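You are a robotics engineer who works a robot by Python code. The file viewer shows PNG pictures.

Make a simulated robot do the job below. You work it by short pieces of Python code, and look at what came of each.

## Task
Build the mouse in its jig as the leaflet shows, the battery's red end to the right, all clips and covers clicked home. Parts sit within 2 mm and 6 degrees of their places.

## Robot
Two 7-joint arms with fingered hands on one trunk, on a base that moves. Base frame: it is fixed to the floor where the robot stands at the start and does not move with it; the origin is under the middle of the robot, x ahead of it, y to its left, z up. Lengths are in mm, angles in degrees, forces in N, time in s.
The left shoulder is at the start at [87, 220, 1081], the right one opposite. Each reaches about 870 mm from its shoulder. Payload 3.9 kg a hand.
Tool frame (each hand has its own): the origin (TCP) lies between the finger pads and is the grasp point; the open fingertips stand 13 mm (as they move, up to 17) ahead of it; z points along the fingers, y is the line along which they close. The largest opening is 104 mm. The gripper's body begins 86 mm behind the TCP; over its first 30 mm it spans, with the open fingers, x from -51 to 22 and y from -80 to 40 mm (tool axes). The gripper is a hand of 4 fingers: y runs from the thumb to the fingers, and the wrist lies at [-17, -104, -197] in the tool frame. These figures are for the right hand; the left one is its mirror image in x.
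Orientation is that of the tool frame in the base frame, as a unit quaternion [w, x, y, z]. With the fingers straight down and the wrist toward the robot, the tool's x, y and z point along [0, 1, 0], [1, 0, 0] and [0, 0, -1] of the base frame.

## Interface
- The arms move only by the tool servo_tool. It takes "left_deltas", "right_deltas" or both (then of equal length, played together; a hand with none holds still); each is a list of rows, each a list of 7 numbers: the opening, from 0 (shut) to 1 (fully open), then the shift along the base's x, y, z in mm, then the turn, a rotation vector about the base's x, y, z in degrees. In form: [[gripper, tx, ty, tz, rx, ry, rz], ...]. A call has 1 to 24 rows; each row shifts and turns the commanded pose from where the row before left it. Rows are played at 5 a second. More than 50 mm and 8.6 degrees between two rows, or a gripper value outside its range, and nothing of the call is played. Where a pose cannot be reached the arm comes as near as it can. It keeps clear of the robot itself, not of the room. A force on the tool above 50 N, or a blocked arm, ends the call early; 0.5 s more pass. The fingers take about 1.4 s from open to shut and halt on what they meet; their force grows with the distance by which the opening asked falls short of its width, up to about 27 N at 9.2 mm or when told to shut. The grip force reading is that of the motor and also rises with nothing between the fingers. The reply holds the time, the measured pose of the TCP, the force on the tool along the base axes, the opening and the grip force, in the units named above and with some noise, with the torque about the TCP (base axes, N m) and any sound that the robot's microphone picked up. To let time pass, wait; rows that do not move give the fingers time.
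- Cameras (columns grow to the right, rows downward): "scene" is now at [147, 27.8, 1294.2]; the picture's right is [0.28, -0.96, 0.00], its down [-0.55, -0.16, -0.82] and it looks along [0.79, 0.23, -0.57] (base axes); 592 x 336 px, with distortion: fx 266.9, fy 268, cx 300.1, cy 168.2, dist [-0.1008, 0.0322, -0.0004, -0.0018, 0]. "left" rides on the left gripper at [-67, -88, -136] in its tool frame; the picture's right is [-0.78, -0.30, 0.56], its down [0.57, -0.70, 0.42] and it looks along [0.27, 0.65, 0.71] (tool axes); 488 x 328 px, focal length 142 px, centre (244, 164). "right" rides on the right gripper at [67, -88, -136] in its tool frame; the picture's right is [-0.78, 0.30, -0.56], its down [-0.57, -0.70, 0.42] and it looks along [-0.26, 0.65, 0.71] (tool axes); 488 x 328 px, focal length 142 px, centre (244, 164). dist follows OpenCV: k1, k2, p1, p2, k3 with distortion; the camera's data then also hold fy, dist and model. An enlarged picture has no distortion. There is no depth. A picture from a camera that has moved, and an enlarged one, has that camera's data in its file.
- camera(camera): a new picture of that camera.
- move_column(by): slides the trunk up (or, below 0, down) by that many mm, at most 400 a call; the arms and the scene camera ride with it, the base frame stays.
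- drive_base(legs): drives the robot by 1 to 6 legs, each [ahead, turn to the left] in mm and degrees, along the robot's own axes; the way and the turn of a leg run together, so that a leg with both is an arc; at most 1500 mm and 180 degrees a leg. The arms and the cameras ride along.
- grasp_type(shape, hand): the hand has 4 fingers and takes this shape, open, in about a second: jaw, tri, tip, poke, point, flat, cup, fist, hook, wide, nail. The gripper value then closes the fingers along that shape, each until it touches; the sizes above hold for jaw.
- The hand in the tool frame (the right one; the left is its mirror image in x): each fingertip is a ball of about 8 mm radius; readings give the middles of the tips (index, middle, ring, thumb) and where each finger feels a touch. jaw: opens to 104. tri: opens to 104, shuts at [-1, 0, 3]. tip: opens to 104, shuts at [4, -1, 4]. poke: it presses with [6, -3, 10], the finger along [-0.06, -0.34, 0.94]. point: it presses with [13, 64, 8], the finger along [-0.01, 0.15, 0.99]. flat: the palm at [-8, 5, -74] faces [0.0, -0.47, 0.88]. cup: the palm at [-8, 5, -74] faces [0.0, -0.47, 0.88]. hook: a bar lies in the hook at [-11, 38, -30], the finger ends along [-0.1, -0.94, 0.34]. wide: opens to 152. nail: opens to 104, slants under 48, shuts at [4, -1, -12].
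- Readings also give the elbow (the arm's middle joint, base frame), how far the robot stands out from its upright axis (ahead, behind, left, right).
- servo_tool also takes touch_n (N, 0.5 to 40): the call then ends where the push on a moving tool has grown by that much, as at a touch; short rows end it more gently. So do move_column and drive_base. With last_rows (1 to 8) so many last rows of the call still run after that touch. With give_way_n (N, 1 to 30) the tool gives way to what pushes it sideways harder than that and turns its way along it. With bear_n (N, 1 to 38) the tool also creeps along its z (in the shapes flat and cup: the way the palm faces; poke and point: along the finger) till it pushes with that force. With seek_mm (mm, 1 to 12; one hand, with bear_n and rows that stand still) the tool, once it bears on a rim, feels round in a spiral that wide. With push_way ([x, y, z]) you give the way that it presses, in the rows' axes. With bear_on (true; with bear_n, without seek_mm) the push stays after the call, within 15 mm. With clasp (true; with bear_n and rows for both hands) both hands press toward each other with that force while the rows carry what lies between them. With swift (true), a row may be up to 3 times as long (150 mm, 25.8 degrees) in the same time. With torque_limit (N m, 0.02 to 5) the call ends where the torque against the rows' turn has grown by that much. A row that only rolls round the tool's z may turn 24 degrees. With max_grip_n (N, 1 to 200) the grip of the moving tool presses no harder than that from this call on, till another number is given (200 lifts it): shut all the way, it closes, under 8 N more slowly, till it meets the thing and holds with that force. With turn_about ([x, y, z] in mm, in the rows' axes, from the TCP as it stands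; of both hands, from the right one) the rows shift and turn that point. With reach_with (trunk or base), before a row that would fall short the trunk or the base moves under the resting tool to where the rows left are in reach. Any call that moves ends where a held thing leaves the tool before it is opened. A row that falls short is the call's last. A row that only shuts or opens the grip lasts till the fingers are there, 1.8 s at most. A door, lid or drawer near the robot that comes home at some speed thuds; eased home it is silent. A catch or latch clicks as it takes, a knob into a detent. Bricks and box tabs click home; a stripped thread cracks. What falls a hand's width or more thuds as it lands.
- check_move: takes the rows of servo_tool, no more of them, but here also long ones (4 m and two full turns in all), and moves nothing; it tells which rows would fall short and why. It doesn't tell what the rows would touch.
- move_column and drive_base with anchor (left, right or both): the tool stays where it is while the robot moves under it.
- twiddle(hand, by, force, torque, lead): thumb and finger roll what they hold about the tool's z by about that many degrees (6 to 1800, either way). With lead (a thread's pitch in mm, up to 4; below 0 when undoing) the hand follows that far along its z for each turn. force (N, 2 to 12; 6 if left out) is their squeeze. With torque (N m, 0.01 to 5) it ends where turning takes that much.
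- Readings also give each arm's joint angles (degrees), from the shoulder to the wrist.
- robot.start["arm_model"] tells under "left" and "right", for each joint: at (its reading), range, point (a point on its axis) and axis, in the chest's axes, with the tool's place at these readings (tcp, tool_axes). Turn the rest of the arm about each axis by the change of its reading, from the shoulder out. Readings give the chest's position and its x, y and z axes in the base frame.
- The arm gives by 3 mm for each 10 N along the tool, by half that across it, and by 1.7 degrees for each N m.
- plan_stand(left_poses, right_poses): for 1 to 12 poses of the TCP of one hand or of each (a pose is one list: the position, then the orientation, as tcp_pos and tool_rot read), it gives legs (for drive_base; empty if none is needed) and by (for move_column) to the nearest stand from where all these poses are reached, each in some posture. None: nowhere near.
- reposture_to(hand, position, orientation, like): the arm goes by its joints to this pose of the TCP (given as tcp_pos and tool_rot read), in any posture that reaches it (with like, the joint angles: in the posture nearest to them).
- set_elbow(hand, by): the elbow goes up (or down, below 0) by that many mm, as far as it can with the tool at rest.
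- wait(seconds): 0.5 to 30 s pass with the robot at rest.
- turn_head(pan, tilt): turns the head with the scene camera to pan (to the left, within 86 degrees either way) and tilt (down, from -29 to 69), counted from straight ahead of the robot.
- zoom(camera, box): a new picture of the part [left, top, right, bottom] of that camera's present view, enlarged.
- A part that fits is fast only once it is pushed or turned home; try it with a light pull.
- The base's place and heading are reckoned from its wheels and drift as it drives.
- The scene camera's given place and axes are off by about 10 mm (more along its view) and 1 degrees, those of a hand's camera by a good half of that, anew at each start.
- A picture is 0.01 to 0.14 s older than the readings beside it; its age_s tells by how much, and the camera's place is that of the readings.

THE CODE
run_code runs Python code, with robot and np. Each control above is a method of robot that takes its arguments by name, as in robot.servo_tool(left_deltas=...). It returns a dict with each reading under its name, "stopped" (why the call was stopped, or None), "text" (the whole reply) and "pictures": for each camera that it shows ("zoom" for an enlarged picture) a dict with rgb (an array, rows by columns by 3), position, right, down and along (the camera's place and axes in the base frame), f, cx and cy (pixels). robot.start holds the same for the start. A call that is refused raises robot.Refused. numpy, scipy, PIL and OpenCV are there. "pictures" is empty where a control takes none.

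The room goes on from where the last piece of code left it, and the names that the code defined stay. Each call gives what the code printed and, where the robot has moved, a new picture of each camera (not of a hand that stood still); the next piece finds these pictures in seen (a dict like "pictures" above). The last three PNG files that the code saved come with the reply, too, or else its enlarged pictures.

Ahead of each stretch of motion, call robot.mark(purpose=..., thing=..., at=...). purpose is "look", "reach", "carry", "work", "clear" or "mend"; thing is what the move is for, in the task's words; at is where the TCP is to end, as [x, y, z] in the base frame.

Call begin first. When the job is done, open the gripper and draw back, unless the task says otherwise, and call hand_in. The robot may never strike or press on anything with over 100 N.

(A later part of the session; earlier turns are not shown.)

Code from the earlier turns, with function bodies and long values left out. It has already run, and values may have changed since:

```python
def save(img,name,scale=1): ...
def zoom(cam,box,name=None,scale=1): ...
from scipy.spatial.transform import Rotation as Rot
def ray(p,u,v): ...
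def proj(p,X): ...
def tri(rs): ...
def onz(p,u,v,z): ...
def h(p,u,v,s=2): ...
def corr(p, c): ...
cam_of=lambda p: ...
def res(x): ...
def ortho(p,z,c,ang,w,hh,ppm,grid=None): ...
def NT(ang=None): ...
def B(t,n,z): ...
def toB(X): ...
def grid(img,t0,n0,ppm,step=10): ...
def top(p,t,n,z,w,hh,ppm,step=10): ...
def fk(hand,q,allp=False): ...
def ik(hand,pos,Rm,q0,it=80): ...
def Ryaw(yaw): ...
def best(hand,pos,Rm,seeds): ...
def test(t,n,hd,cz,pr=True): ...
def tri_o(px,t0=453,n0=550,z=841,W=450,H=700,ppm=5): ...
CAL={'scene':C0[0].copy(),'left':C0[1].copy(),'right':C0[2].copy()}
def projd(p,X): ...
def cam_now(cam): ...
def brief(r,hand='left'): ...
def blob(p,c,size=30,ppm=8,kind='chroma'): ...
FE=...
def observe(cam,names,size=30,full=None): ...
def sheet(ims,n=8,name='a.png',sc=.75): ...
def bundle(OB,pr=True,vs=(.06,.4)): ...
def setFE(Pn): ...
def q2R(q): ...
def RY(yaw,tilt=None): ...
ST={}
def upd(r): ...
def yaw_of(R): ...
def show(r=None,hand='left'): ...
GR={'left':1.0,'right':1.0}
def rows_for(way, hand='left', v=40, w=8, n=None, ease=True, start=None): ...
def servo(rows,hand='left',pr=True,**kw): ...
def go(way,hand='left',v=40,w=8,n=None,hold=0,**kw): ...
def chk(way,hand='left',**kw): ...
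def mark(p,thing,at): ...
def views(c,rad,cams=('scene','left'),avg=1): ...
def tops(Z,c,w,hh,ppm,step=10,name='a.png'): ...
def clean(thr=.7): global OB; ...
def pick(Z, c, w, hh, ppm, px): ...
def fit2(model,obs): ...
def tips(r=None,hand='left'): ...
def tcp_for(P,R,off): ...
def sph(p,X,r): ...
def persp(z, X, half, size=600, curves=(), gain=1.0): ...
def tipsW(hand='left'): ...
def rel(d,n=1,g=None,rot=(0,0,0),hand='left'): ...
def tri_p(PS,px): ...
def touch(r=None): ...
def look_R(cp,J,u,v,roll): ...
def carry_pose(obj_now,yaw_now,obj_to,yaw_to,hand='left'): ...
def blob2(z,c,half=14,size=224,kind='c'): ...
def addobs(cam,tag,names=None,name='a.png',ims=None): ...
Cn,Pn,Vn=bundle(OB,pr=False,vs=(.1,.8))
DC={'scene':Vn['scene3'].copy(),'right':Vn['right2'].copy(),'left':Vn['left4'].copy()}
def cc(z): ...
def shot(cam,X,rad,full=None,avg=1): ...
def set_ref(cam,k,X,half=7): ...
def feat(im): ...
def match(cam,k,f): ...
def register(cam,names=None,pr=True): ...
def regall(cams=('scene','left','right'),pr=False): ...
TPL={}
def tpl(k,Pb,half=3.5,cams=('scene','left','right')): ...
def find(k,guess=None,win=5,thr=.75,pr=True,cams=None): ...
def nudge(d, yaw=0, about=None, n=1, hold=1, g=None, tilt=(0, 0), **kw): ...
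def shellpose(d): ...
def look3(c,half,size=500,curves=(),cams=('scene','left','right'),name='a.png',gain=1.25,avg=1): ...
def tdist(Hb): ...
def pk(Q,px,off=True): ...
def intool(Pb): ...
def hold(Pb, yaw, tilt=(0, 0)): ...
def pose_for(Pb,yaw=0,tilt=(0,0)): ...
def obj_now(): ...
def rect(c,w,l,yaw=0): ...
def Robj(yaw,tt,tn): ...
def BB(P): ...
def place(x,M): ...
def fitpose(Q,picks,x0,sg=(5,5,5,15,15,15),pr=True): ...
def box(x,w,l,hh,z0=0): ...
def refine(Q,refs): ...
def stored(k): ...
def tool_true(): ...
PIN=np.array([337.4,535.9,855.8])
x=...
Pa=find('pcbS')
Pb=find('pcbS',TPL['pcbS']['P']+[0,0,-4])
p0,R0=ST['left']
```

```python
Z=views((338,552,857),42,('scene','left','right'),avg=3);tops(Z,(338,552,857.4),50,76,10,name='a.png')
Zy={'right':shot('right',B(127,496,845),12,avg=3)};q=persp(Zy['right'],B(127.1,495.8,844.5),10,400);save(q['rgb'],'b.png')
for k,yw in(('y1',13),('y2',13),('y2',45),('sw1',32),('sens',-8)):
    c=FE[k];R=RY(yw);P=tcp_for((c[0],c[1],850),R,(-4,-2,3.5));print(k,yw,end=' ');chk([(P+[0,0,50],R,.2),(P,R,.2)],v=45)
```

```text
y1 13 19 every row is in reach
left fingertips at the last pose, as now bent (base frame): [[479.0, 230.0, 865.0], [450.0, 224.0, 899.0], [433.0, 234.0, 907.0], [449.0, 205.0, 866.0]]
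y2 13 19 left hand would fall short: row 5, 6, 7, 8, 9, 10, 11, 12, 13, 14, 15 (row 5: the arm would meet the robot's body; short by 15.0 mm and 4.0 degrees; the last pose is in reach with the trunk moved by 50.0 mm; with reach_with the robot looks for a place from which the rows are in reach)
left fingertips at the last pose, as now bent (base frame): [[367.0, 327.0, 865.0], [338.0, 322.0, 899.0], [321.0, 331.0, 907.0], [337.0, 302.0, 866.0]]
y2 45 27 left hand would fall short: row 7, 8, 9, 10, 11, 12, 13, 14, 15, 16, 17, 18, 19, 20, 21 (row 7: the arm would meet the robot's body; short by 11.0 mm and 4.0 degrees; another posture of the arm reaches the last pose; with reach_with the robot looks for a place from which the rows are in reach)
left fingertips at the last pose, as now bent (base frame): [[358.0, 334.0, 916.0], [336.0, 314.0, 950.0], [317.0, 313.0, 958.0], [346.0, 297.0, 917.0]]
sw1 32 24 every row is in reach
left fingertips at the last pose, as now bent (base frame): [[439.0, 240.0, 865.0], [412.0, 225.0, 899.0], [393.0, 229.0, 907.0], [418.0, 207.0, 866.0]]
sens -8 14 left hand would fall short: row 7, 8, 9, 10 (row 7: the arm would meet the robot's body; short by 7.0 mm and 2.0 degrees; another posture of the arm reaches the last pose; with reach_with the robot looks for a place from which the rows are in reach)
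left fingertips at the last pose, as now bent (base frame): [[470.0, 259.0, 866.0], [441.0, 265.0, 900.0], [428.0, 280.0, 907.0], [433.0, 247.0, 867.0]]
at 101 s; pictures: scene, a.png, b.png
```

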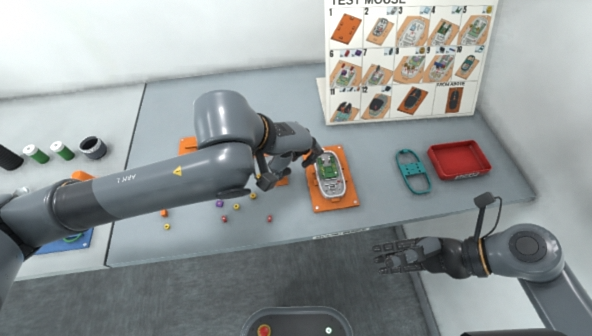

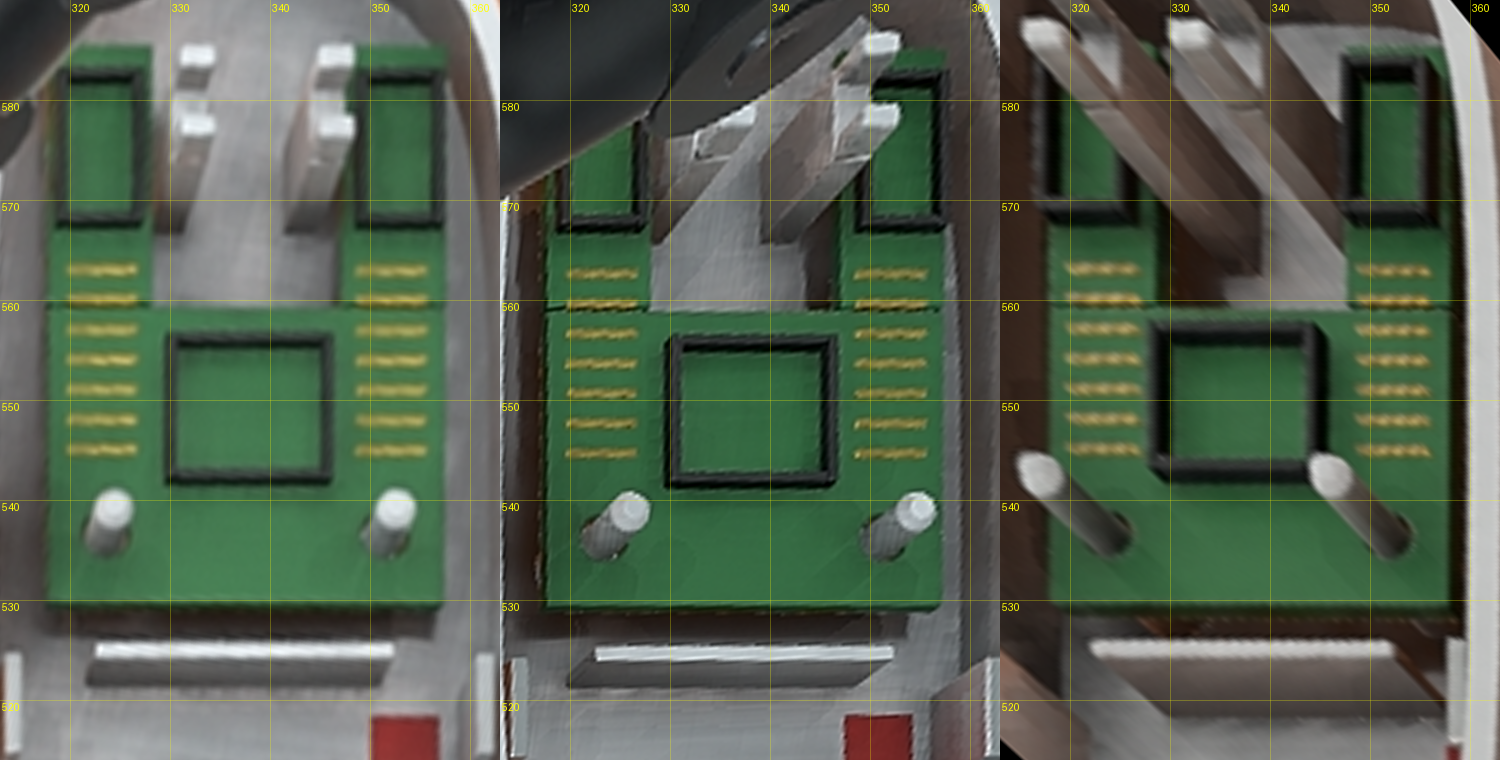

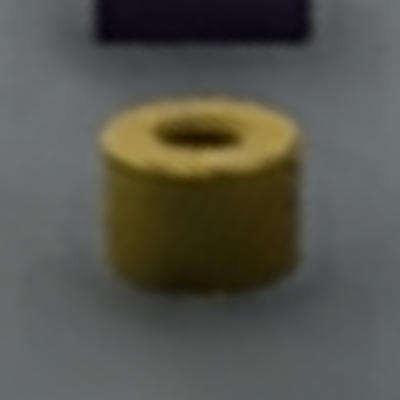

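```python
c=(338,552,857.4)
S1={k:pick(Z,c,50,76,10,v) for k,v in {'pL':[(114,507),(632,511),(1038,466)],'pR':[(396,507),(917,509),(1327,467)],'sFL':[(166,332),(668,335),(1150,322)],'sNR':[(333,478),(838,481),(1316,467)],'rFR':[(444,67),(947,70),(1430,56)],'rNL':[(356,222),(858,226),(1340,212)],'lNL':[(56,220),(558,226),(1038,212)],'NR':[(443,603),(941,607),(1449,603)],'NL':[(48,603),(547,607),(1050,603)],'fRr':[(336,123),(882,114),(1190,31)],'r1L':[(96,650),(597,653),(1093,648)],'r1R':[(393,650),(893,653),(1391,648)]}.items()}
for k,v in S1.items(): print(k,v)
r=ST['r'];CH=(np.array(r['chest position'])+[0,0,90],np.array(r['chest axes']).T)
print(ik('right',CH[1].T@(ST['right'][0]-CH[0]),CH[1].T@ST['right'][1],r['right_joint angles'],40)[:4])
mark('reach','the first yellow clip',B(125,498,853))
r=upd(robot.move_column(by=90,anchor='both'));show();show(r,'right')
r=upd(robot.grasp_type(shape='tip',hand='left'));GR['left']=1.0
register('right');register('right');register('scene');register('scene')
save(np.zeros((8,8,3),np.uint8),'a.png')
```

```text
pL (array([323.59, 536.53, 862.17]), 0.48)
pR (array([351.44, 536.6 , 862.13]), 0.38)
sFL (array([329.38, 556.13, 858.36]), 0.26)
sNR (array([346.08, 541.45, 858.59]), 0.24)
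rFR (array([357.16, 582.56, 858.35]), 0.27)
rNL (array([348.3 , 567.01, 858.41]), 0.3)
lNL (array([318.37, 567.04, 858.46]), 0.35)
NR (array([357.5 , 529.85, 857.  ]), 0.29)
NL (array([317.86, 529.66, 857.25]), 0.25)
fRr (array([344.38, 571.16, 867.05]), 0.31)
r1L (array([322.61, 524.79, 857.61]), 0.18)
r1R (array([352.29, 524.85, 857.53]), 0.2)
(array([ -41.19611194,   44.2214526 ,   -3.34906296,  113.05418133,  -90.67286813,   61.49513119, -125.68073082]), np.float64(3.0212691549237007e-13), np.float64(1.473042006951889e-14), np.float64(24.80388805558505))
t103.0 tcp [262.13 528.5  907.1 ] yaw -59.92 tilt [-0.12 -0.1 ] F [-0.2  0.1 -0.2] w 23.5 g 0.0 cz 1270.3 stop: None []
t103.0 tcp [397.15 336.15 868.4 ] yaw -25.80 tilt [-56.47   1.65] F [ 0.1 -0.1  0.7] w 103.5 g 0.1 cz 1270.3 stop: None []
right ['jNL', 'jNR', 'jFR'] max res 0.02 d [-0.02 -0.01 -0.    0.05 -0.12 -0.03]
right ['jNL', 'jNR', 'jFR'] max res 0.00 d [-0.    0.   -0.01 -0.   -0.02  0.01]
scene ['jNL', 'jNR'] max res 0.09 d [-0.01  0.   -0.02  0.06  0.12 -0.02]
scene ['jNL', 'jNR'] max res 0.06 d [-0.   -0.   -0.01  0.    0.01  0.  ]
at 107 s; pictures: scene, left, a.png
```

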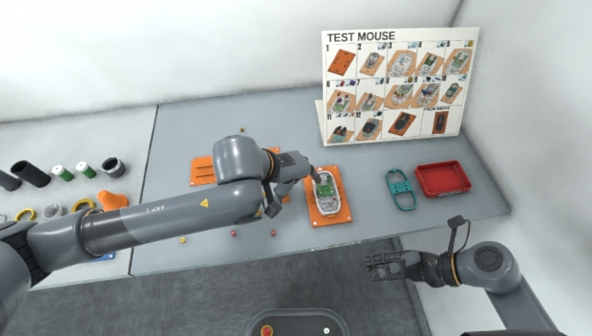

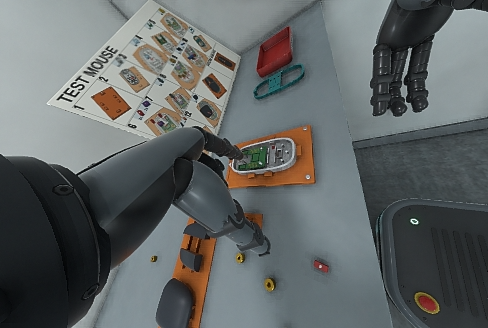

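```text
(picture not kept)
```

```python
for k in('jNL','jNR'): set_ref('scene',k,Pn[k])
OFFI=np.array([-2.0,-2.7,-1.1]);OFFT=np.array([-2.6,-1.0,-2.0])
def balls():
    pt,Rt=tool_true();T=np.array(ST['r']['left_fingertips']);return toB(pt+Rt@(T[0]+OFFI)),toB(pt+Rt@(T[3]+OFFT))
def circ(c,r,z=0):
    a=np.linspace(0,2*np.pi,40);return BB(np.c_[c[0]+r*np.cos(a),c[1]+r*np.sin(a),np.full(40,c[2]+z)])
def showballs(c,half=26,size=500,cams=('scene','left','right'),extra=()):
    bi,bt=balls();m=(bi+bt)/2;d=bi-bt;print('balls',bi.round(1),bt.round(1),'mid',m.round(2),'yaw %.1f'%np.degrees(np.arctan2(-d[0],d[1])),'gap %.1f'%(np.linalg.norm(d)-14.7),'to go',(np.array(c[:2])-m[:2]).round(2))
    POS={c_:corr(cam_now(c_),CAL[c_]+DC[c_]) for c_ in cams}
    return look3(c,half,size,lambda c_:[sph(POS[c_],B(*bi),7),sph(POS[c_],B(*bt),7.7)]+list(extra),cams,gain=1.6,avg=2),m
def hover_pose(c,pinch_yaw,w,zb,tilt=None):
    skew=np.degrees(np.arctan2(6.6+w*0.05,w+14.5));R=RY(pinch_yaw+skew,tilt)
    return tcp_for((c[0],c[1],zb),R,(-4.2,-1.8,3.5)),R
c=FE['y1'];P,R=hover_pose(c,-3,14,850+13)
way=[(B(170,505,905),RY(-15),.45),(P+[0,0,16],R,.22),(P,R,.22)]
r=go(way,v=25,hold=2);tips()
register('left',['w1','w2','sw2','tNR','jNL','sw1']);register('right');register('scene')
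Q,m=showballs((c[0],c[1],853))
```

```text
t114.5 tcp [121.67 496.02 866.8 ] yaw 11.29 tilt [0.24 0.27] F [ 0.4 -0.  -0.3] w 23.9 g 0.1 cz 1271.9 stop: None ["left joints allow a turn about the tool's z of: [340.0, -60.0]"]
tool idx [-7.6 18.4  4.3] thb [  0.3 -20.1   2.9] | idx [125.5 515.6 862.6] thb [125.3 476.3 863.8] mid [125.43 495.91 863.21] pinch yaw -0.3
left ['w1', 'w2', 'sw2', 'tNR', 'jNL', 'sw1'] max res 7.74 d [-0.01 -0.01 -0.08 -3.21 -0.65  2.01]
right ['jNL', 'jNR', 'jFR'] max res 0.02 d [ 0.   -0.01  0.    0.11  0.09 -0.02]
scene ['jNL', 'jNR'] max res 0.03 d [ 0.    0.    0.   -0.02 -0.05 -0.06]
balls [124.9 515.4 864.3] [124.9 477.9 866.4] mid [124.91 496.64 865.38] yaw 0.1 gap 22.9 to go [ 2.12 -0.7 ]
at 115 s; pictures: scene, left, a.png
```

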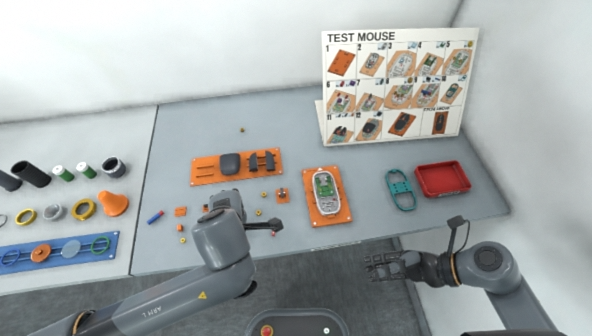

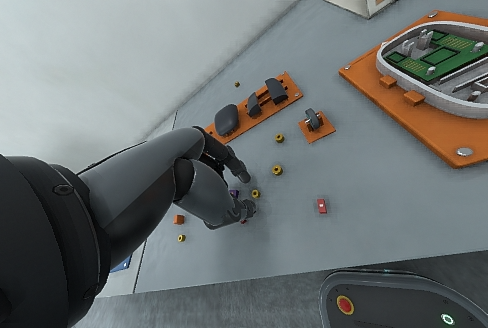

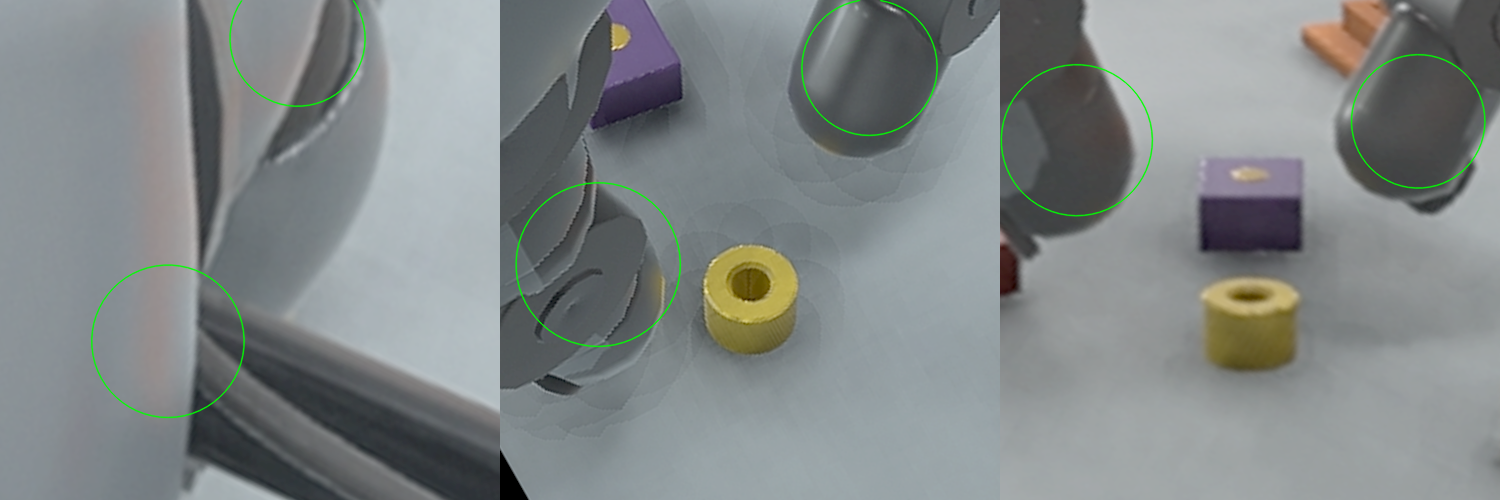

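```python
def tiny(): save(np.zeros((4,4,3),np.uint8),'a.png')
LOG=[]
def aim(Q,idx,thb,obj=None):
    I,e1=pk(Q,idx);T,e2=pk(Q,thb);m=(I+T)/2;d=I-T
    rd=ST['r']['left_fingertips'];W=toB(ST['left'][0]+np.array(rd)@ST['left'][1].T);pt,Rt=tool_true()
    print('idx',I,e1,'thb',T,e2,'mid',m.round(2),'yaw %.1f gap %.1f'%(np.degrees(np.arctan2(-d[0],d[1])),np.linalg.norm(d)-14.7),'| vs reading',(m-(W[0]+W[3])/2).round(1),'true tool',(Rt.T@(B(*I)-pt)).round(1),(Rt.T@(B(*T)-pt)).round(1))
    LOG.append((ST['r']['left_shape'],ST['r']['left_width'],Rt.T@(B(*I)-pt),Rt.T@(B(*T)-pt),rd[0],rd[3]))
    if obj is not None:
        O,e=pk(Q,obj);print('obj',O,e,'to go',(O-m).round(2));return m,O
    return m
m,O=aim(Q,[None,(856,89),(1403,133)],[None,(583,293),(1059,160)],[None,(750,284),(1250,295)]);tiny()
```

```text
idx [125.33 513.34 863.23] 0.26 thb [125.39 475.64 864.58] 0.21 mid [125.36 494.49 863.9 ] yaw 0.1 gap 23.0 | vs reading [-0.1 -1.4  0.7] true tool [-9.6 13.6  4.3] [ -2.3 -23.4   2.7]
obj [127.76 495.46 848.24] 0.22 to go [  2.4    0.97 -15.66]
at 115 s; pictures: none, as the robot has not moved
```

```python
def down_grip(d,dz,grip=5,bear=2,fast=None,close=True):
    f=max(dz-4,0) if fast is None else fast
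    r=servo(rel((d[0],d[1],-f),2)+rel((0,0,-(dz-f)-3.5),6),touch_n=2);touch()
    if close:
        r=servo(rel((0,0,0),6,g=0.0),max_grip_n=grip,bear_n=bear);tips();touch()
    return r
r=down_grip((2.4,1.0),13.5)
register('left',['w1','w2','sw2','tNR','jNL']);Q=look3((c[0],c[1],848),18,600,cams=('left','right'),gain=1.6,avg=2)
```

```text
t116.4 tcp [124.   497.73 852.9 ] yaw 11.29 tilt [0.24 0.27] F [-0.1  0.3  1.5] w 23.0 g 0.0 cz 1271.9 stop: stopped in row 7 (left hand): the force on the tool changed by as much as was asked; the commanded pose now lies on the row's line, as far along as the tool got ["left joints allow a turn about the tool's z of: [340.0, -60.0]", "stopped in row 7 (left hand): the force on the tool changed by as much as was asked; the commanded pose now lies on the row's line, as far along as the tool got"]
['left_touch: [-, -, -, [-4.2, -23.6, 12.4]]']
t119.0 tcp [124.64 496.16 855.  ] yaw 11.29 tilt [0.28 0.43] F [-0.1 -0.3  5. ] w 6.7 g 4.9 cz 1271.9 stop: None ["left joints allow a turn about the tool's z of: [340.0, -60.0]"]
tool idx [-7.4  4.6  2. ] thb [-0.1 -8.   1.8] | idx [131.  502.1 853.1] thb [126.3 488.3 853.1] mid [128.66 495.24 853.11] pinch yaw -18.8
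['left_mean force: [0.24, 0.23, 3.13]', 'left_touch: [[-6.6, 3.3, 7.6], -, -, [-1.5, -3.9, 7.2]]']
left ['w1', 'w2', 'sw2', 'tNR', 'jNL'] max res 0.13 d [-0.07 -0.04  0.02 -3.1  -1.18  1.83]
at 119 s; pictures: scene, left, a.png
```

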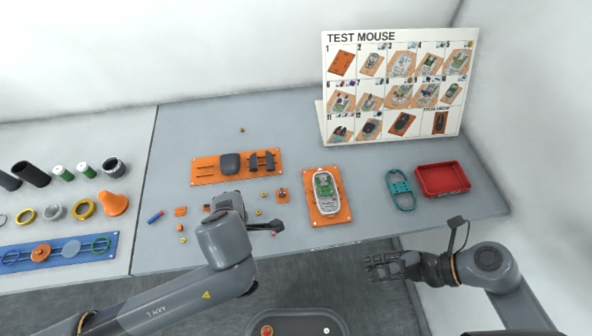

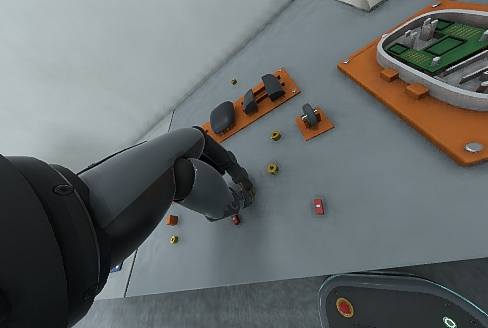

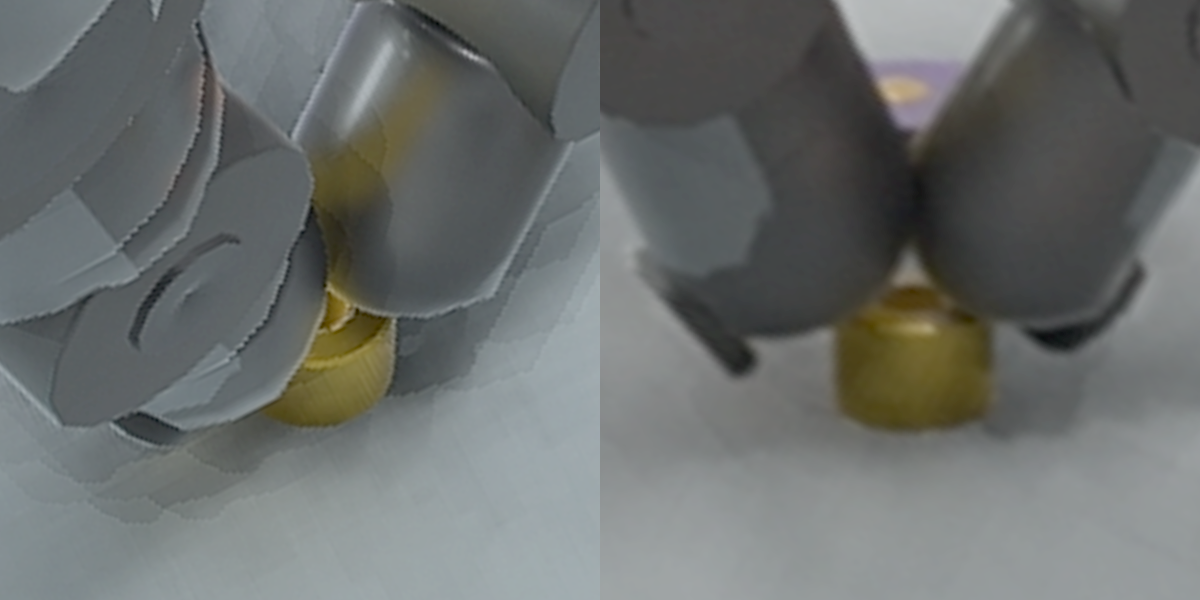

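```python
mark('mend','the first yellow clip',B(124,497,837))
r=servo(rel((0,0,2),1,g=.2)+rel((0,0,10),2,g=.25),pr=False)
r=upd(robot.grasp_type(shape='nail',hand='left'));GR['left']=1.0
r=servo(rel((0,0,0),1,g=.19)+rel((0,0,-20),3,g=.19)+rel((0,0,0),1,g=.19));tips()
register('left',['w1','w2','sw2','tNR','jNL']);Q=look3((c[0],c[1],853),26,600,cams=('left','right'),gain=1.6,avg=2)
```

```text
t124.2 tcp [123.73 496.78 845.5 ] yaw 11.29 tilt [0.24 0.27] F [ 0.4 -0.   0.5] w 19.3 g 0.1 cz 1271.9 stop: None ["left joints allow a turn about the tool's z of: [340.0, -60.0]"]
tool idx [-10.2  16.3 -12.6] thb [  0.3 -19.  -13.3] | idx [130.5 514.7 858.2] thb [127.1 478.  858.7] mid [128.8  496.36 858.47] pinch yaw -5.3
left ['w1', 'w2', 'sw2', 'tNR'] max res 0.15 d [-0.07 -0.07  0.03 -3.01 -0.77  1.94]
at 124 s; pictures: scene, left, a.png
```

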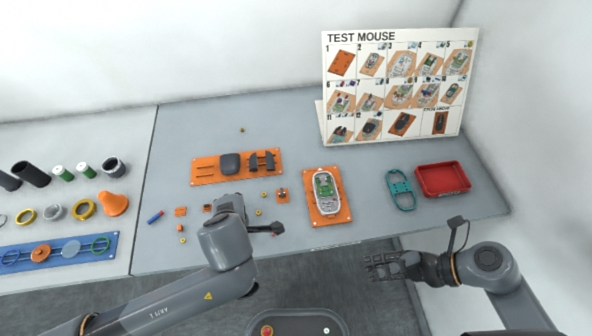

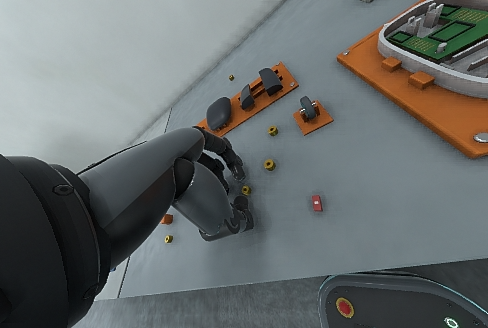

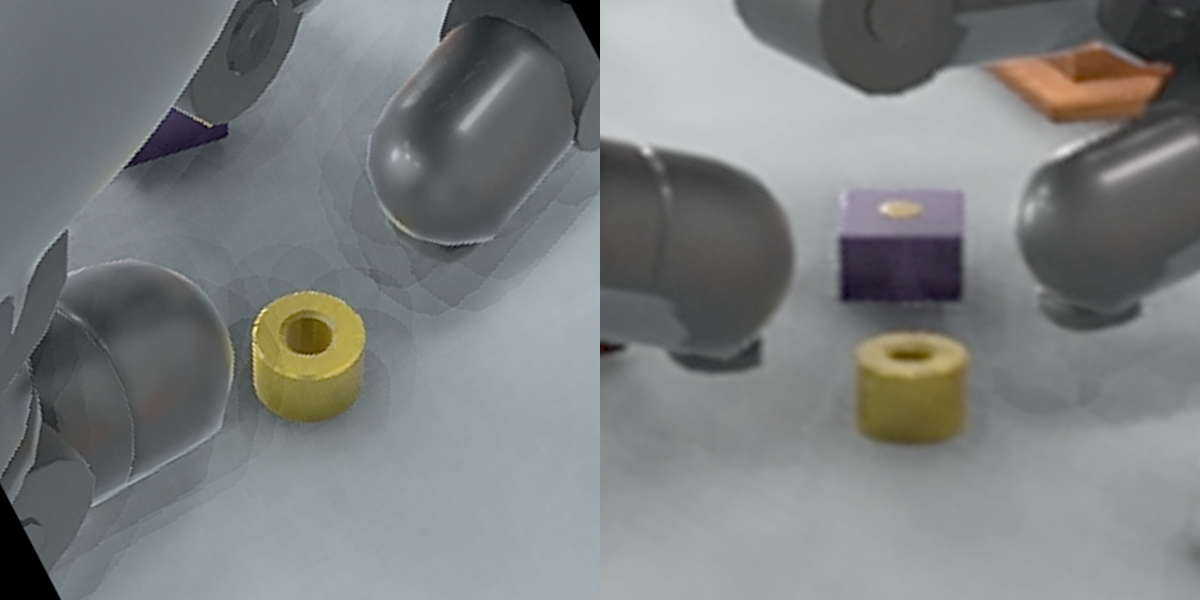

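```python
m,O=aim(Q,[(449,165),(1098,230)],[(140,355),(705,258)],[(308,334),(911,353)])
d=O-m;r=down_grip(d,m[2]-(O[2]-6.4+9.1),grip=5,bear=3)
register('left',['w1','w2','sw2','tNR','jNL']);Q=look3((O[0],O[1],848),18,600,cams=('left','right'),gain=1.6,avg=2)
```

```text
idx [127.33 514.05 857.31] 0.19 thb [125.67 479.06 858.52] 0.33 mid [126.5  496.55 857.92] yaw -2.7 gap 20.4 | vs reading [-2.3  0.2 -0.6] true tool [ -9.6  13.7 -11. ] [ -1.1 -20.3 -12.4]
obj [127.39 496.71 848.08] 0.13 to go [ 0.89  0.16 -9.83]
t126.1 tcp [123.79 496.22 836.1 ] yaw 11.29 tilt [0.24 0.27] F [0.9 1.3 0.3] w 19.4 g 0.1 cz 1271.9 stop: None ["left joints allow a turn about the tool's z of: [100.0, -70.0]"]
['left_touch: [-, -, -, [-4.9, -14.4, -4.6]]']
t128.1 tcp [123.99 496.31 835.8 ] yaw 11.29 tilt [0.33 0.33] F [-1.3  0.3  3.2] w 5.0 g 4.8 cz 1271.9 stop: None ["left joints allow a turn about the tool's z of: [100.0, -70.0]"]
tool idx [ -8.3   6.6 -12. ] thb [ -0.7 -12.7 -13.7] | idx [130.8 504.3 847.9] thb [127.1 483.9 849.4] mid [128.93 494.12 848.67] pinch yaw -10.2
['left_mean force: [-0.02, 0.21, 2.71]', 'left_touch: [[-5.9, 3.0, -8.0], -, -, [-2.6, -7.2, -10.1]]']
left ['w1', 'w2', 'sw2', 'tNR'] max res 0.10 d [-0.01 -0.01  0.16 -2.31 -1.84  1.35]
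at 128 s; pictures: scene, left, a.png
```

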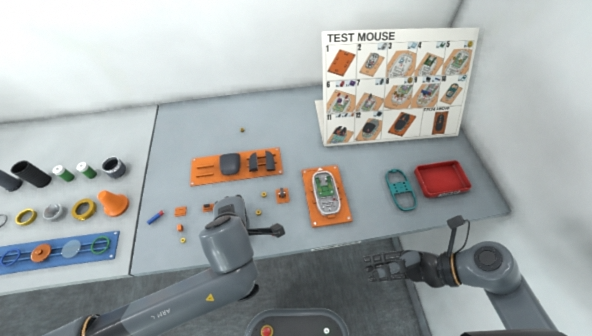

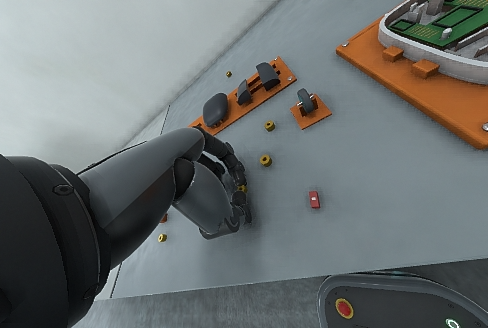

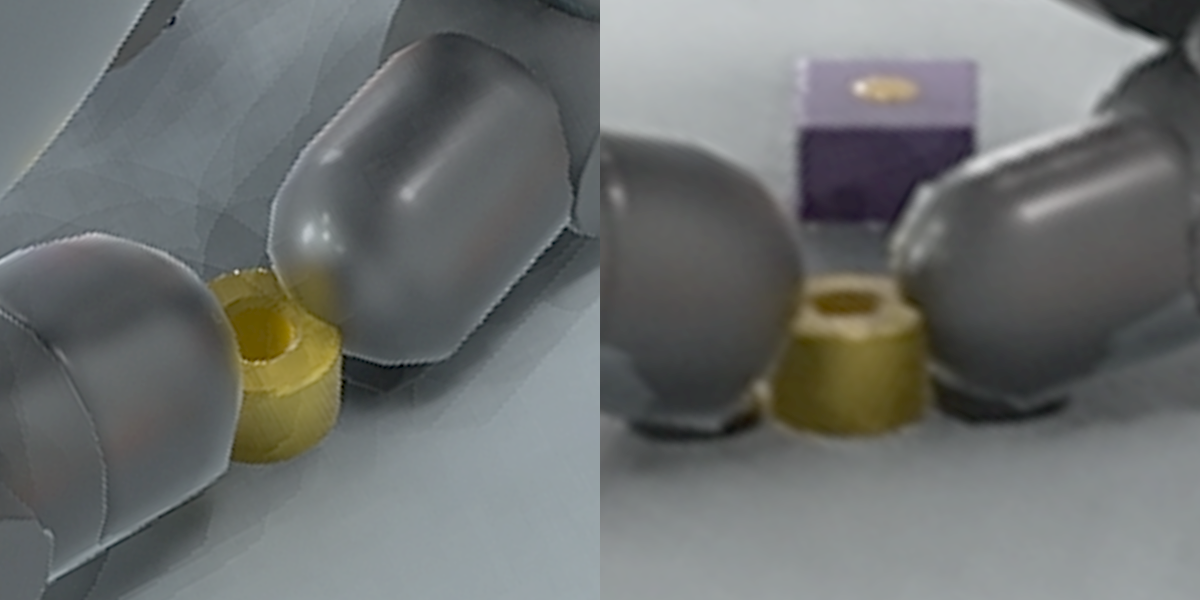

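```python
O,e=pk(Q,[(265,333),(847,302)]);print(O,e)
def hold_true(Pb,yaw=0,tilt=(0,0)):
    pt,Rt=tool_true();ST['objT']=(Rt.T@(B(*Pb)-pt),Rt.T@Rot.from_rotvec(np.radians(B(tilt[0],tilt[1],0))).as_matrix()@Rot.from_euler('z',yaw,degrees=True).as_matrix());hold(Pb,yaw,tilt)
def obj_true():
    pt,Rt=tool_true();T,N=NT();M=np.stack([T,N,[0,0,1]],1);Ro=M.T@Rt@ST['objT'][1]@M
    return np.r_[toB(pt+Rt@ST['objT'][0]),np.degrees(np.arctan2(Ro[1,0],Ro[0,0])),np.degrees(-Ro[1,2]),np.degrees(Ro[0,2])]
def cyl(x,r,hh,z0=0):
    a=np.linspace(0,2*np.pi,40);return [place(x,np.c_[r*np.cos(a),r*np.sin(a),np.full(40,z0+zz)]) for zz in(0,hh)]
hold_true(O-[0,0,6.4])
PL=np.array([323.55,536.55,857.1]);PR=np.array([351.5,536.55,857.1])
def carry_to(P,yaw,tilt=(0,0),lift=24,zc=893,v=30,thing=None):
    p1,R1=pose_for(P,yaw,tilt)
    if thing: mark('carry',thing,p1)
    r=servo(rel((0,0,lift),3),pr=False);touch()
    if r['stopped']: show();return r
    p0,R0=ST['left'];o0=obj_now();dxy=np.array(P)-o0;dxy[2]=0;L=np.linalg.norm(dxy);u=B(*dxy)/L
    Rm=Rot.from_rotvec(Rot.from_matrix(R1@R0.T).as_rotvec()*.25).as_matrix()@R0
    way=[(p0+u*min(40,L*.2)+[0,0,max(zc-o0[2],4)],Rm,None),(p1-u*min(25,L*.15)+[0,0,max(zc-P[2],8)],R1,None),(p1,R1,None)]
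    r=go(way,v=v,hold=1);touch();return r
r=carry_to(PL+[0,0,10],-8,(2,0),thing='the first yellow clip')
regall(('left','right'),pr=True);x=obj_true();print(x.round(2))
Q=look3(PL+[0,0,9],14,700,cyl(x,5,6.4),cams=('left','right'),gain=1.5,avg=3)
```

```text
[128.18 493.06 848.61] 0.0
['left_touch: [[-4.9, 2.0, -9.9], -, -, [-3.2, -7.1, -11.1]]']
t131.2 tcp [318.49 540.83 863.2 ] yaw 3.01 tilt [0.2 1.9] F [ 0.8 -0.3 -0.8] w 4.6 g 5.0 cz 1272.0 stop: None ["left joints allow a turn about the tool's z of: [280.0, -30.0]"]
['left_touch: [[-5.0, 2.5, -9.4], -, -, [-2.5, -7.1, -9.7]]']
left ['jFR', 'jNL', 'jNR'] max res 0.06 d [-0.04 -0.01  0.05 -2.68  0.23  1.93]
right ['jNL', 'jNR', 'jFR'] max res 0.03 d [ 0.01  0.02 -0.   -0.12 -0.02  0.02]
[320.64 535.74 868.3   -8.18   1.62   0.11]
at 131 s; pictures: scene, left, a.png
```

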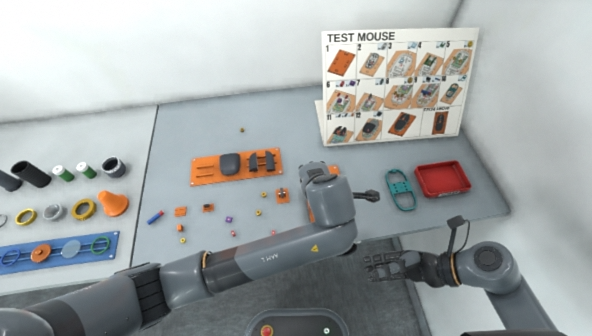

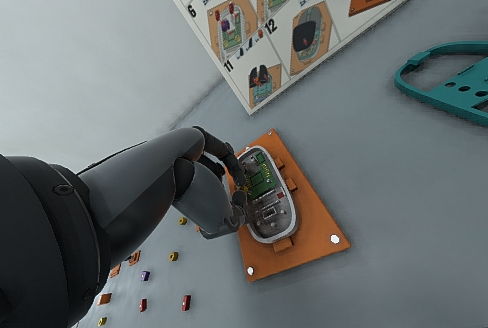

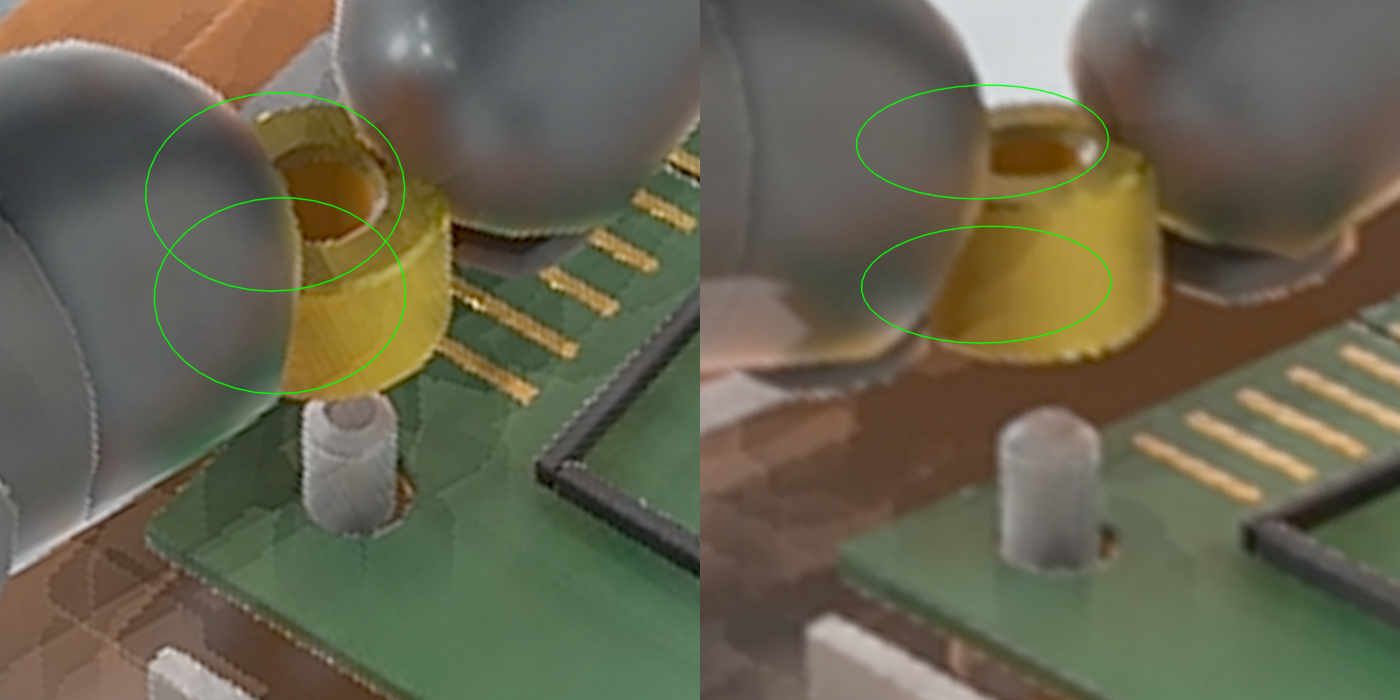

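```python
pin,e=pk(Q,[(349,413),(1051,418)]);T_,e1=pk(Q,[(322,194),(1033,148)]);B_,e2=pk(Q,[(325,304),(1038,304)]);print(pin,e,T_,e1,B_,e2,'to go',(pin-B_).round(2));tiny()
```

```text
[324.33 535.69 863.59] 0.15 [322.19 536.74 874.49] 0.12 [321.99 537.17 867.33] 0.14 to go [ 2.34 -1.48 -3.74]
at 131 s; pictures: none, as the robot has not moved
```

```python
def track_start(Pb,half=3.5):
    tpl('o',Pb,half,('left','right'));ST['trk']=find('o',pr=False)
def track(d=(0,0,0)):
    regall(('left','right'));P=find('o',TPL['o']['P']+np.array(d),win=3.5,thr=.6);return None if P is None else P-ST['trk']
def settle(err,tol=.35,it=3,dz=0):
    # err: wanted shift from where track_start was called
    err=np.array(err,float);moved=np.zeros(3)
    for i in range(it):
        d=err-moved
        if i>0:
            if np.hypot(*d[:2])<tol: break
            d[2]=min(d[2],0) if abs(d[2])>.7 else 0
        r=servo(rel(d,1 if np.linalg.norm(d)<6 else 2)+rel((0,0,0),2),pr=False);m_=track(d)
        if m_ is None: break
        moved=m_;print('  left to go',(err-moved).round(2),r['stopped'] or '')
    return moved
track_start((324.5,535,871.5),3.5)
mv=settle((2.25,-1.25,-3.0))
Q=look3(PL+[0,0,7],12,600,cams=('left','right'),gain=1.5,avg=3)
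```

```text
o [326.26 533.63 868.39] e 0.02 {'l': 0.98, 'r': 0.98}
  left to go [0.48 0.14 0.09] 
o [326.22 534.81 868.21] e 0.02 {'l': 0.98, 'r': 0.98}
  left to go [ 0.51 -1.04  0.27] 
o [326.72 532.73 867.41] e 0.02 {'l': 0.96, 'r': 0.97}
  left to go [0.01 1.04 1.07]
at 133 s; pictures: scene, left, a.png
```

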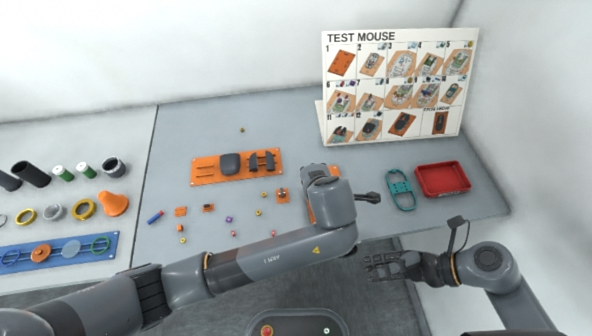

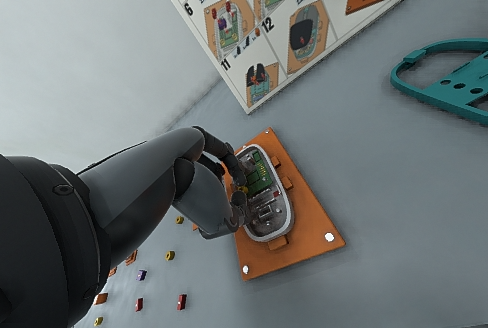

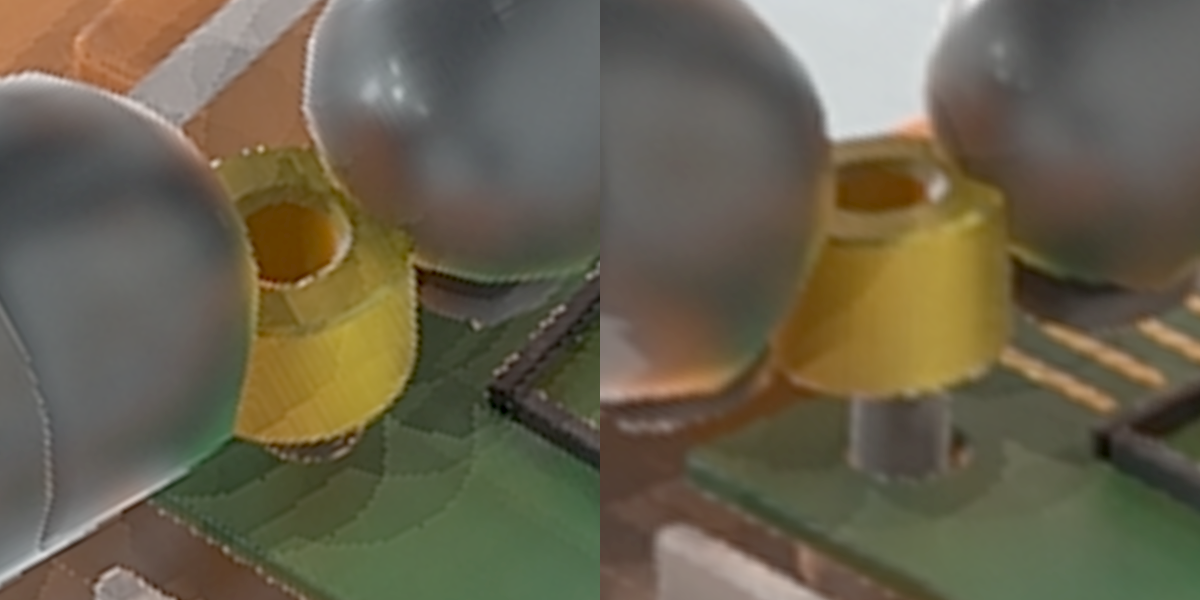

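```python
mark('work','the first yellow clip',ST['left'][0]-[0,0,6.5])
r=servo(rel((0,0.6,-0.5),1)+rel((0,0,-7),7),touch_n=3);touch()
m_=track((0,0.6,-4));print(m_)
Q=look3(PL+[0,0,5],14,600,cams=('left','right'),gain=1.5,avg=3)
```

```text
t135.4 tcp [322.29 539.77 852.9 ] yaw 3.05 tilt [0.2 1.9] F [-1.  -0.2  1.2] w 4.3 g 5.0 cz 1272.0 stop: stopped in row 8 (left hand): the force on the tool changed by as much as was asked; the commanded pose now lies on the row's line, as far along as the tool got ["left joints allow a turn about the tool's z of: [270.0, -30.0]", 'heard: snap', "stopped in row 8 (left hand): the force on the tool changed by as much as was asked; the commanded pose now lies on the row's line, as far along as the tool got"]
['left_touch: [[-5.7, 2.1, -6.5], -, -, [-2.7, -7.4, -8.3]]']
o [326.35 535.15 862.94] e 0.05 {'l': 0.77, 'r': 0.68}
[ 1.86368432  0.13627539 -8.53853127]
at 135 s; pictures: scene, left, a.png
```

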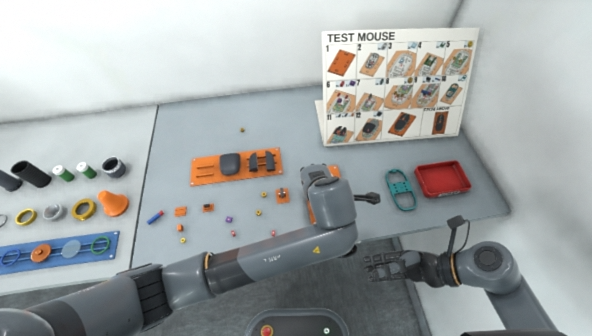

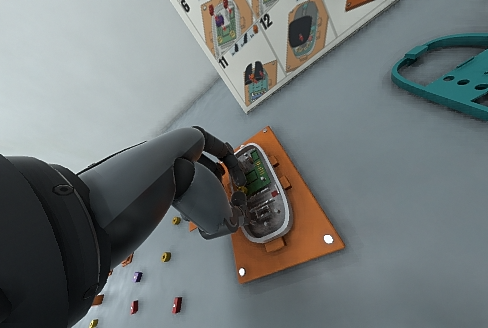

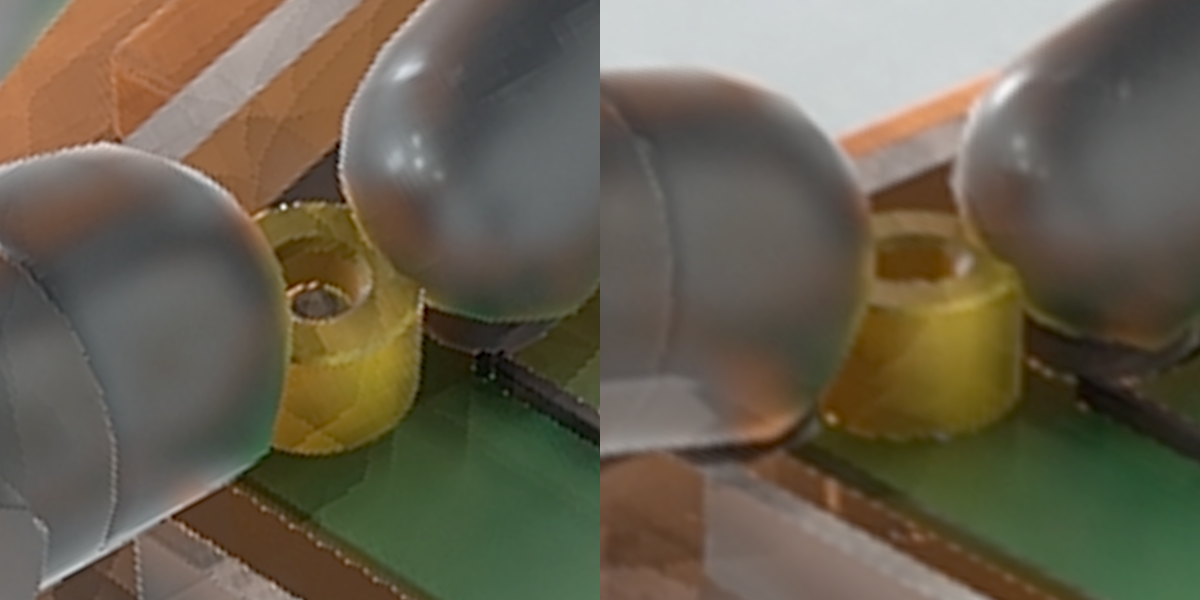

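```python
_show=show
def show(r=None,hand='left'):
    r=r or ST['r'];R=q2R(r[hand+'_tool_rot']);z=toB(R[:,2])
    extra=[l for l in r['text'].split('\n') if not l.startswith(('t:','left_','right_','trunk','robot x','stands','chest','head','left joints allow','right joints allow','stopped in'))]
    print('t%.1f'%r['t'],'tcp',toB(np.array(r[hand+'_tcp_pos'])).round(1),'yaw %.1f'%yaw_of(R),'tilt',np.degrees(z[:2]).round(1),'F',toB(np.array(r[hand+'_force'])).round(1),'w',r[hand+'_width'],'g',r[hand+'_grasp_force'],'cz',r['chest position'][2],('STOP '+r['stopped'][:75]) if r['stopped'] else '',extra or '')
def nail_hover(c,tool_yaw,zb,tilt=None):
    R=RY(tool_yaw,tilt);return tcp_for((c[0],c[1],zb),R,(-3.5,-2.5,-12.5)),R
def release(g,thing,up=16,dz=0.4):
    mark('clear',thing,ST['left'][0]+[0,0,up]);r=servo(rel((0,0,dz),1,g=g)+rel((0,0,0),1,g=g));return r
def travel(P,R,g,up=16,zc=None,v=35,thing=None,down=18):
    p0,R0=ST['left'];zc=zc or max(p0[2],P[2])+32;d=P-p0;d[2]=0;L=np.linalg.norm(d);u=d/L
    Rm=lambda f:Rot.from_rotvec(Rot.from_matrix(R@R0.T).as_rotvec()*f).as_matrix()@R0
    a=p0+u*min(35,L*.2);a[2]=zc;b=P-u*min(30,L*.15);b[2]=max(P[2]+down+8,min(zc,P[2]+40))
    way=[(p0+[0,0,up],R0,None),(a,Rm(.15),g),(b,Rm(.95),g),(P+[0,0,down*.5],R,g),(P,R,g)]
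    if thing: mark('reach',thing,P-[0,0,10])
    return go(way,v=v,hold=1)
release(.15,'the first yellow clip')
c=FE['y2'];P,R=nail_hover(c,-62,841.1+9+11)
r=travel(P,R,.2,thing='the second yellow clip');tips()
register('left',['y2','sw1','sens']);register('right');register('scene')
Q=look3((c[0],c[1],853),28,520,gain=1.6,avg=2)
```

```text
t137.1 tcp [323.  539.7 853. ] yaw 2.9 tilt [0.3 2.1] F [-0.8 -1.8  2. ] w 14.4 g 0.1 cz 1272.0  
t140.6 tcp [-19.5 475.9 846.5] yaw -61.5 tilt [ 0.1 -0. ] F [-0.3 -0.  -0.3] w 21.2 g 0.1 cz 1270.0  
tool idx [ -8.7  17.3 -11.5] thb [  0.7 -18.8 -12.9] | idx [ -0.1 476.5 858. ] thb [-36.3 467.5 859.4] mid [-18.24 472.03 858.7 ] pinch yaw -76.1
left ['y2', 'sw1', 'sens'] max res 0.13 d [ 0.01  0.01  0.05 -0.29 -0.49 -0.74]
right ['jNL', 'jNR', 'jFR'] max res 0.03 d [ 0.   -0.02  0.01  0.07  0.04 -0.05]
scene ['jNL', 'jNR'] max res 0.03 d [-0.   -0.   -0.   -0.04  0.02  0.03]
at 141 s; pictures: scene, left, a.png
```

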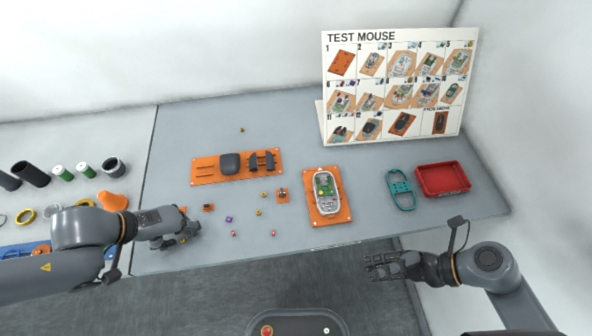

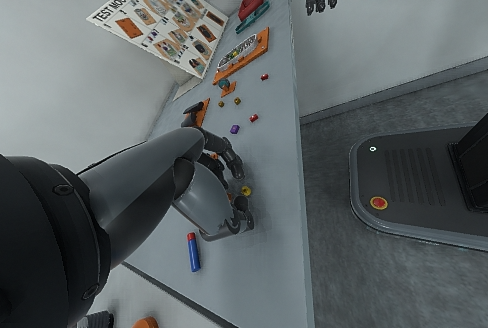

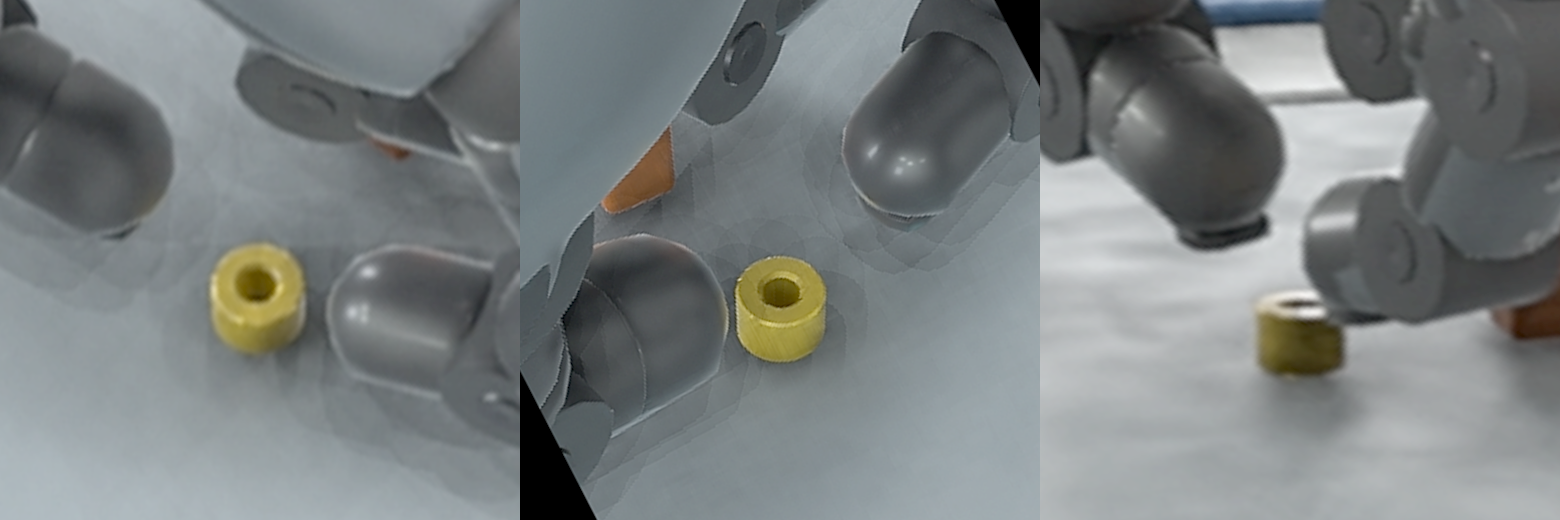

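```python
m,O=aim(Q,[(393,315),(907,152),None],[(102,163),(651,310),(1213,156)],[(257,285),(780,290),(1300,303)])
print(pk(Q,[(313,100),(745,52),(1372,38)]))
Z=stored('bat');Z.update({'s0':None});Z.pop('s0');Z2=stored('dong')
save(np.vstack([np.hstack([top(cc(z),-26,503,850,44,44,9,5) for z in list(Z.values())+[Z2['left']]])]),'b.png');print(list(Z),list(Z2));tiny()
```

```text
idx [ -2.22 474.8  858.95] 0.0 thb [-36.32 465.01 860.72] 0.56 mid [-19.27 469.9  859.84] yaw -74.0 gap 20.8 | vs reading [-1.  -2.1  1.1] true tool [ -8.9  14.7 -11.5] [ -1.3 -19.9 -13.4]
obj [-19.22 471.25 848.08] 0.26 to go [  0.05   1.35 -11.75]
(array([-19.44, 479.33, 877.02]), 0.26)
['scene', 'left'] ['scene', 'left']
at 141 s; pictures: b.png
```

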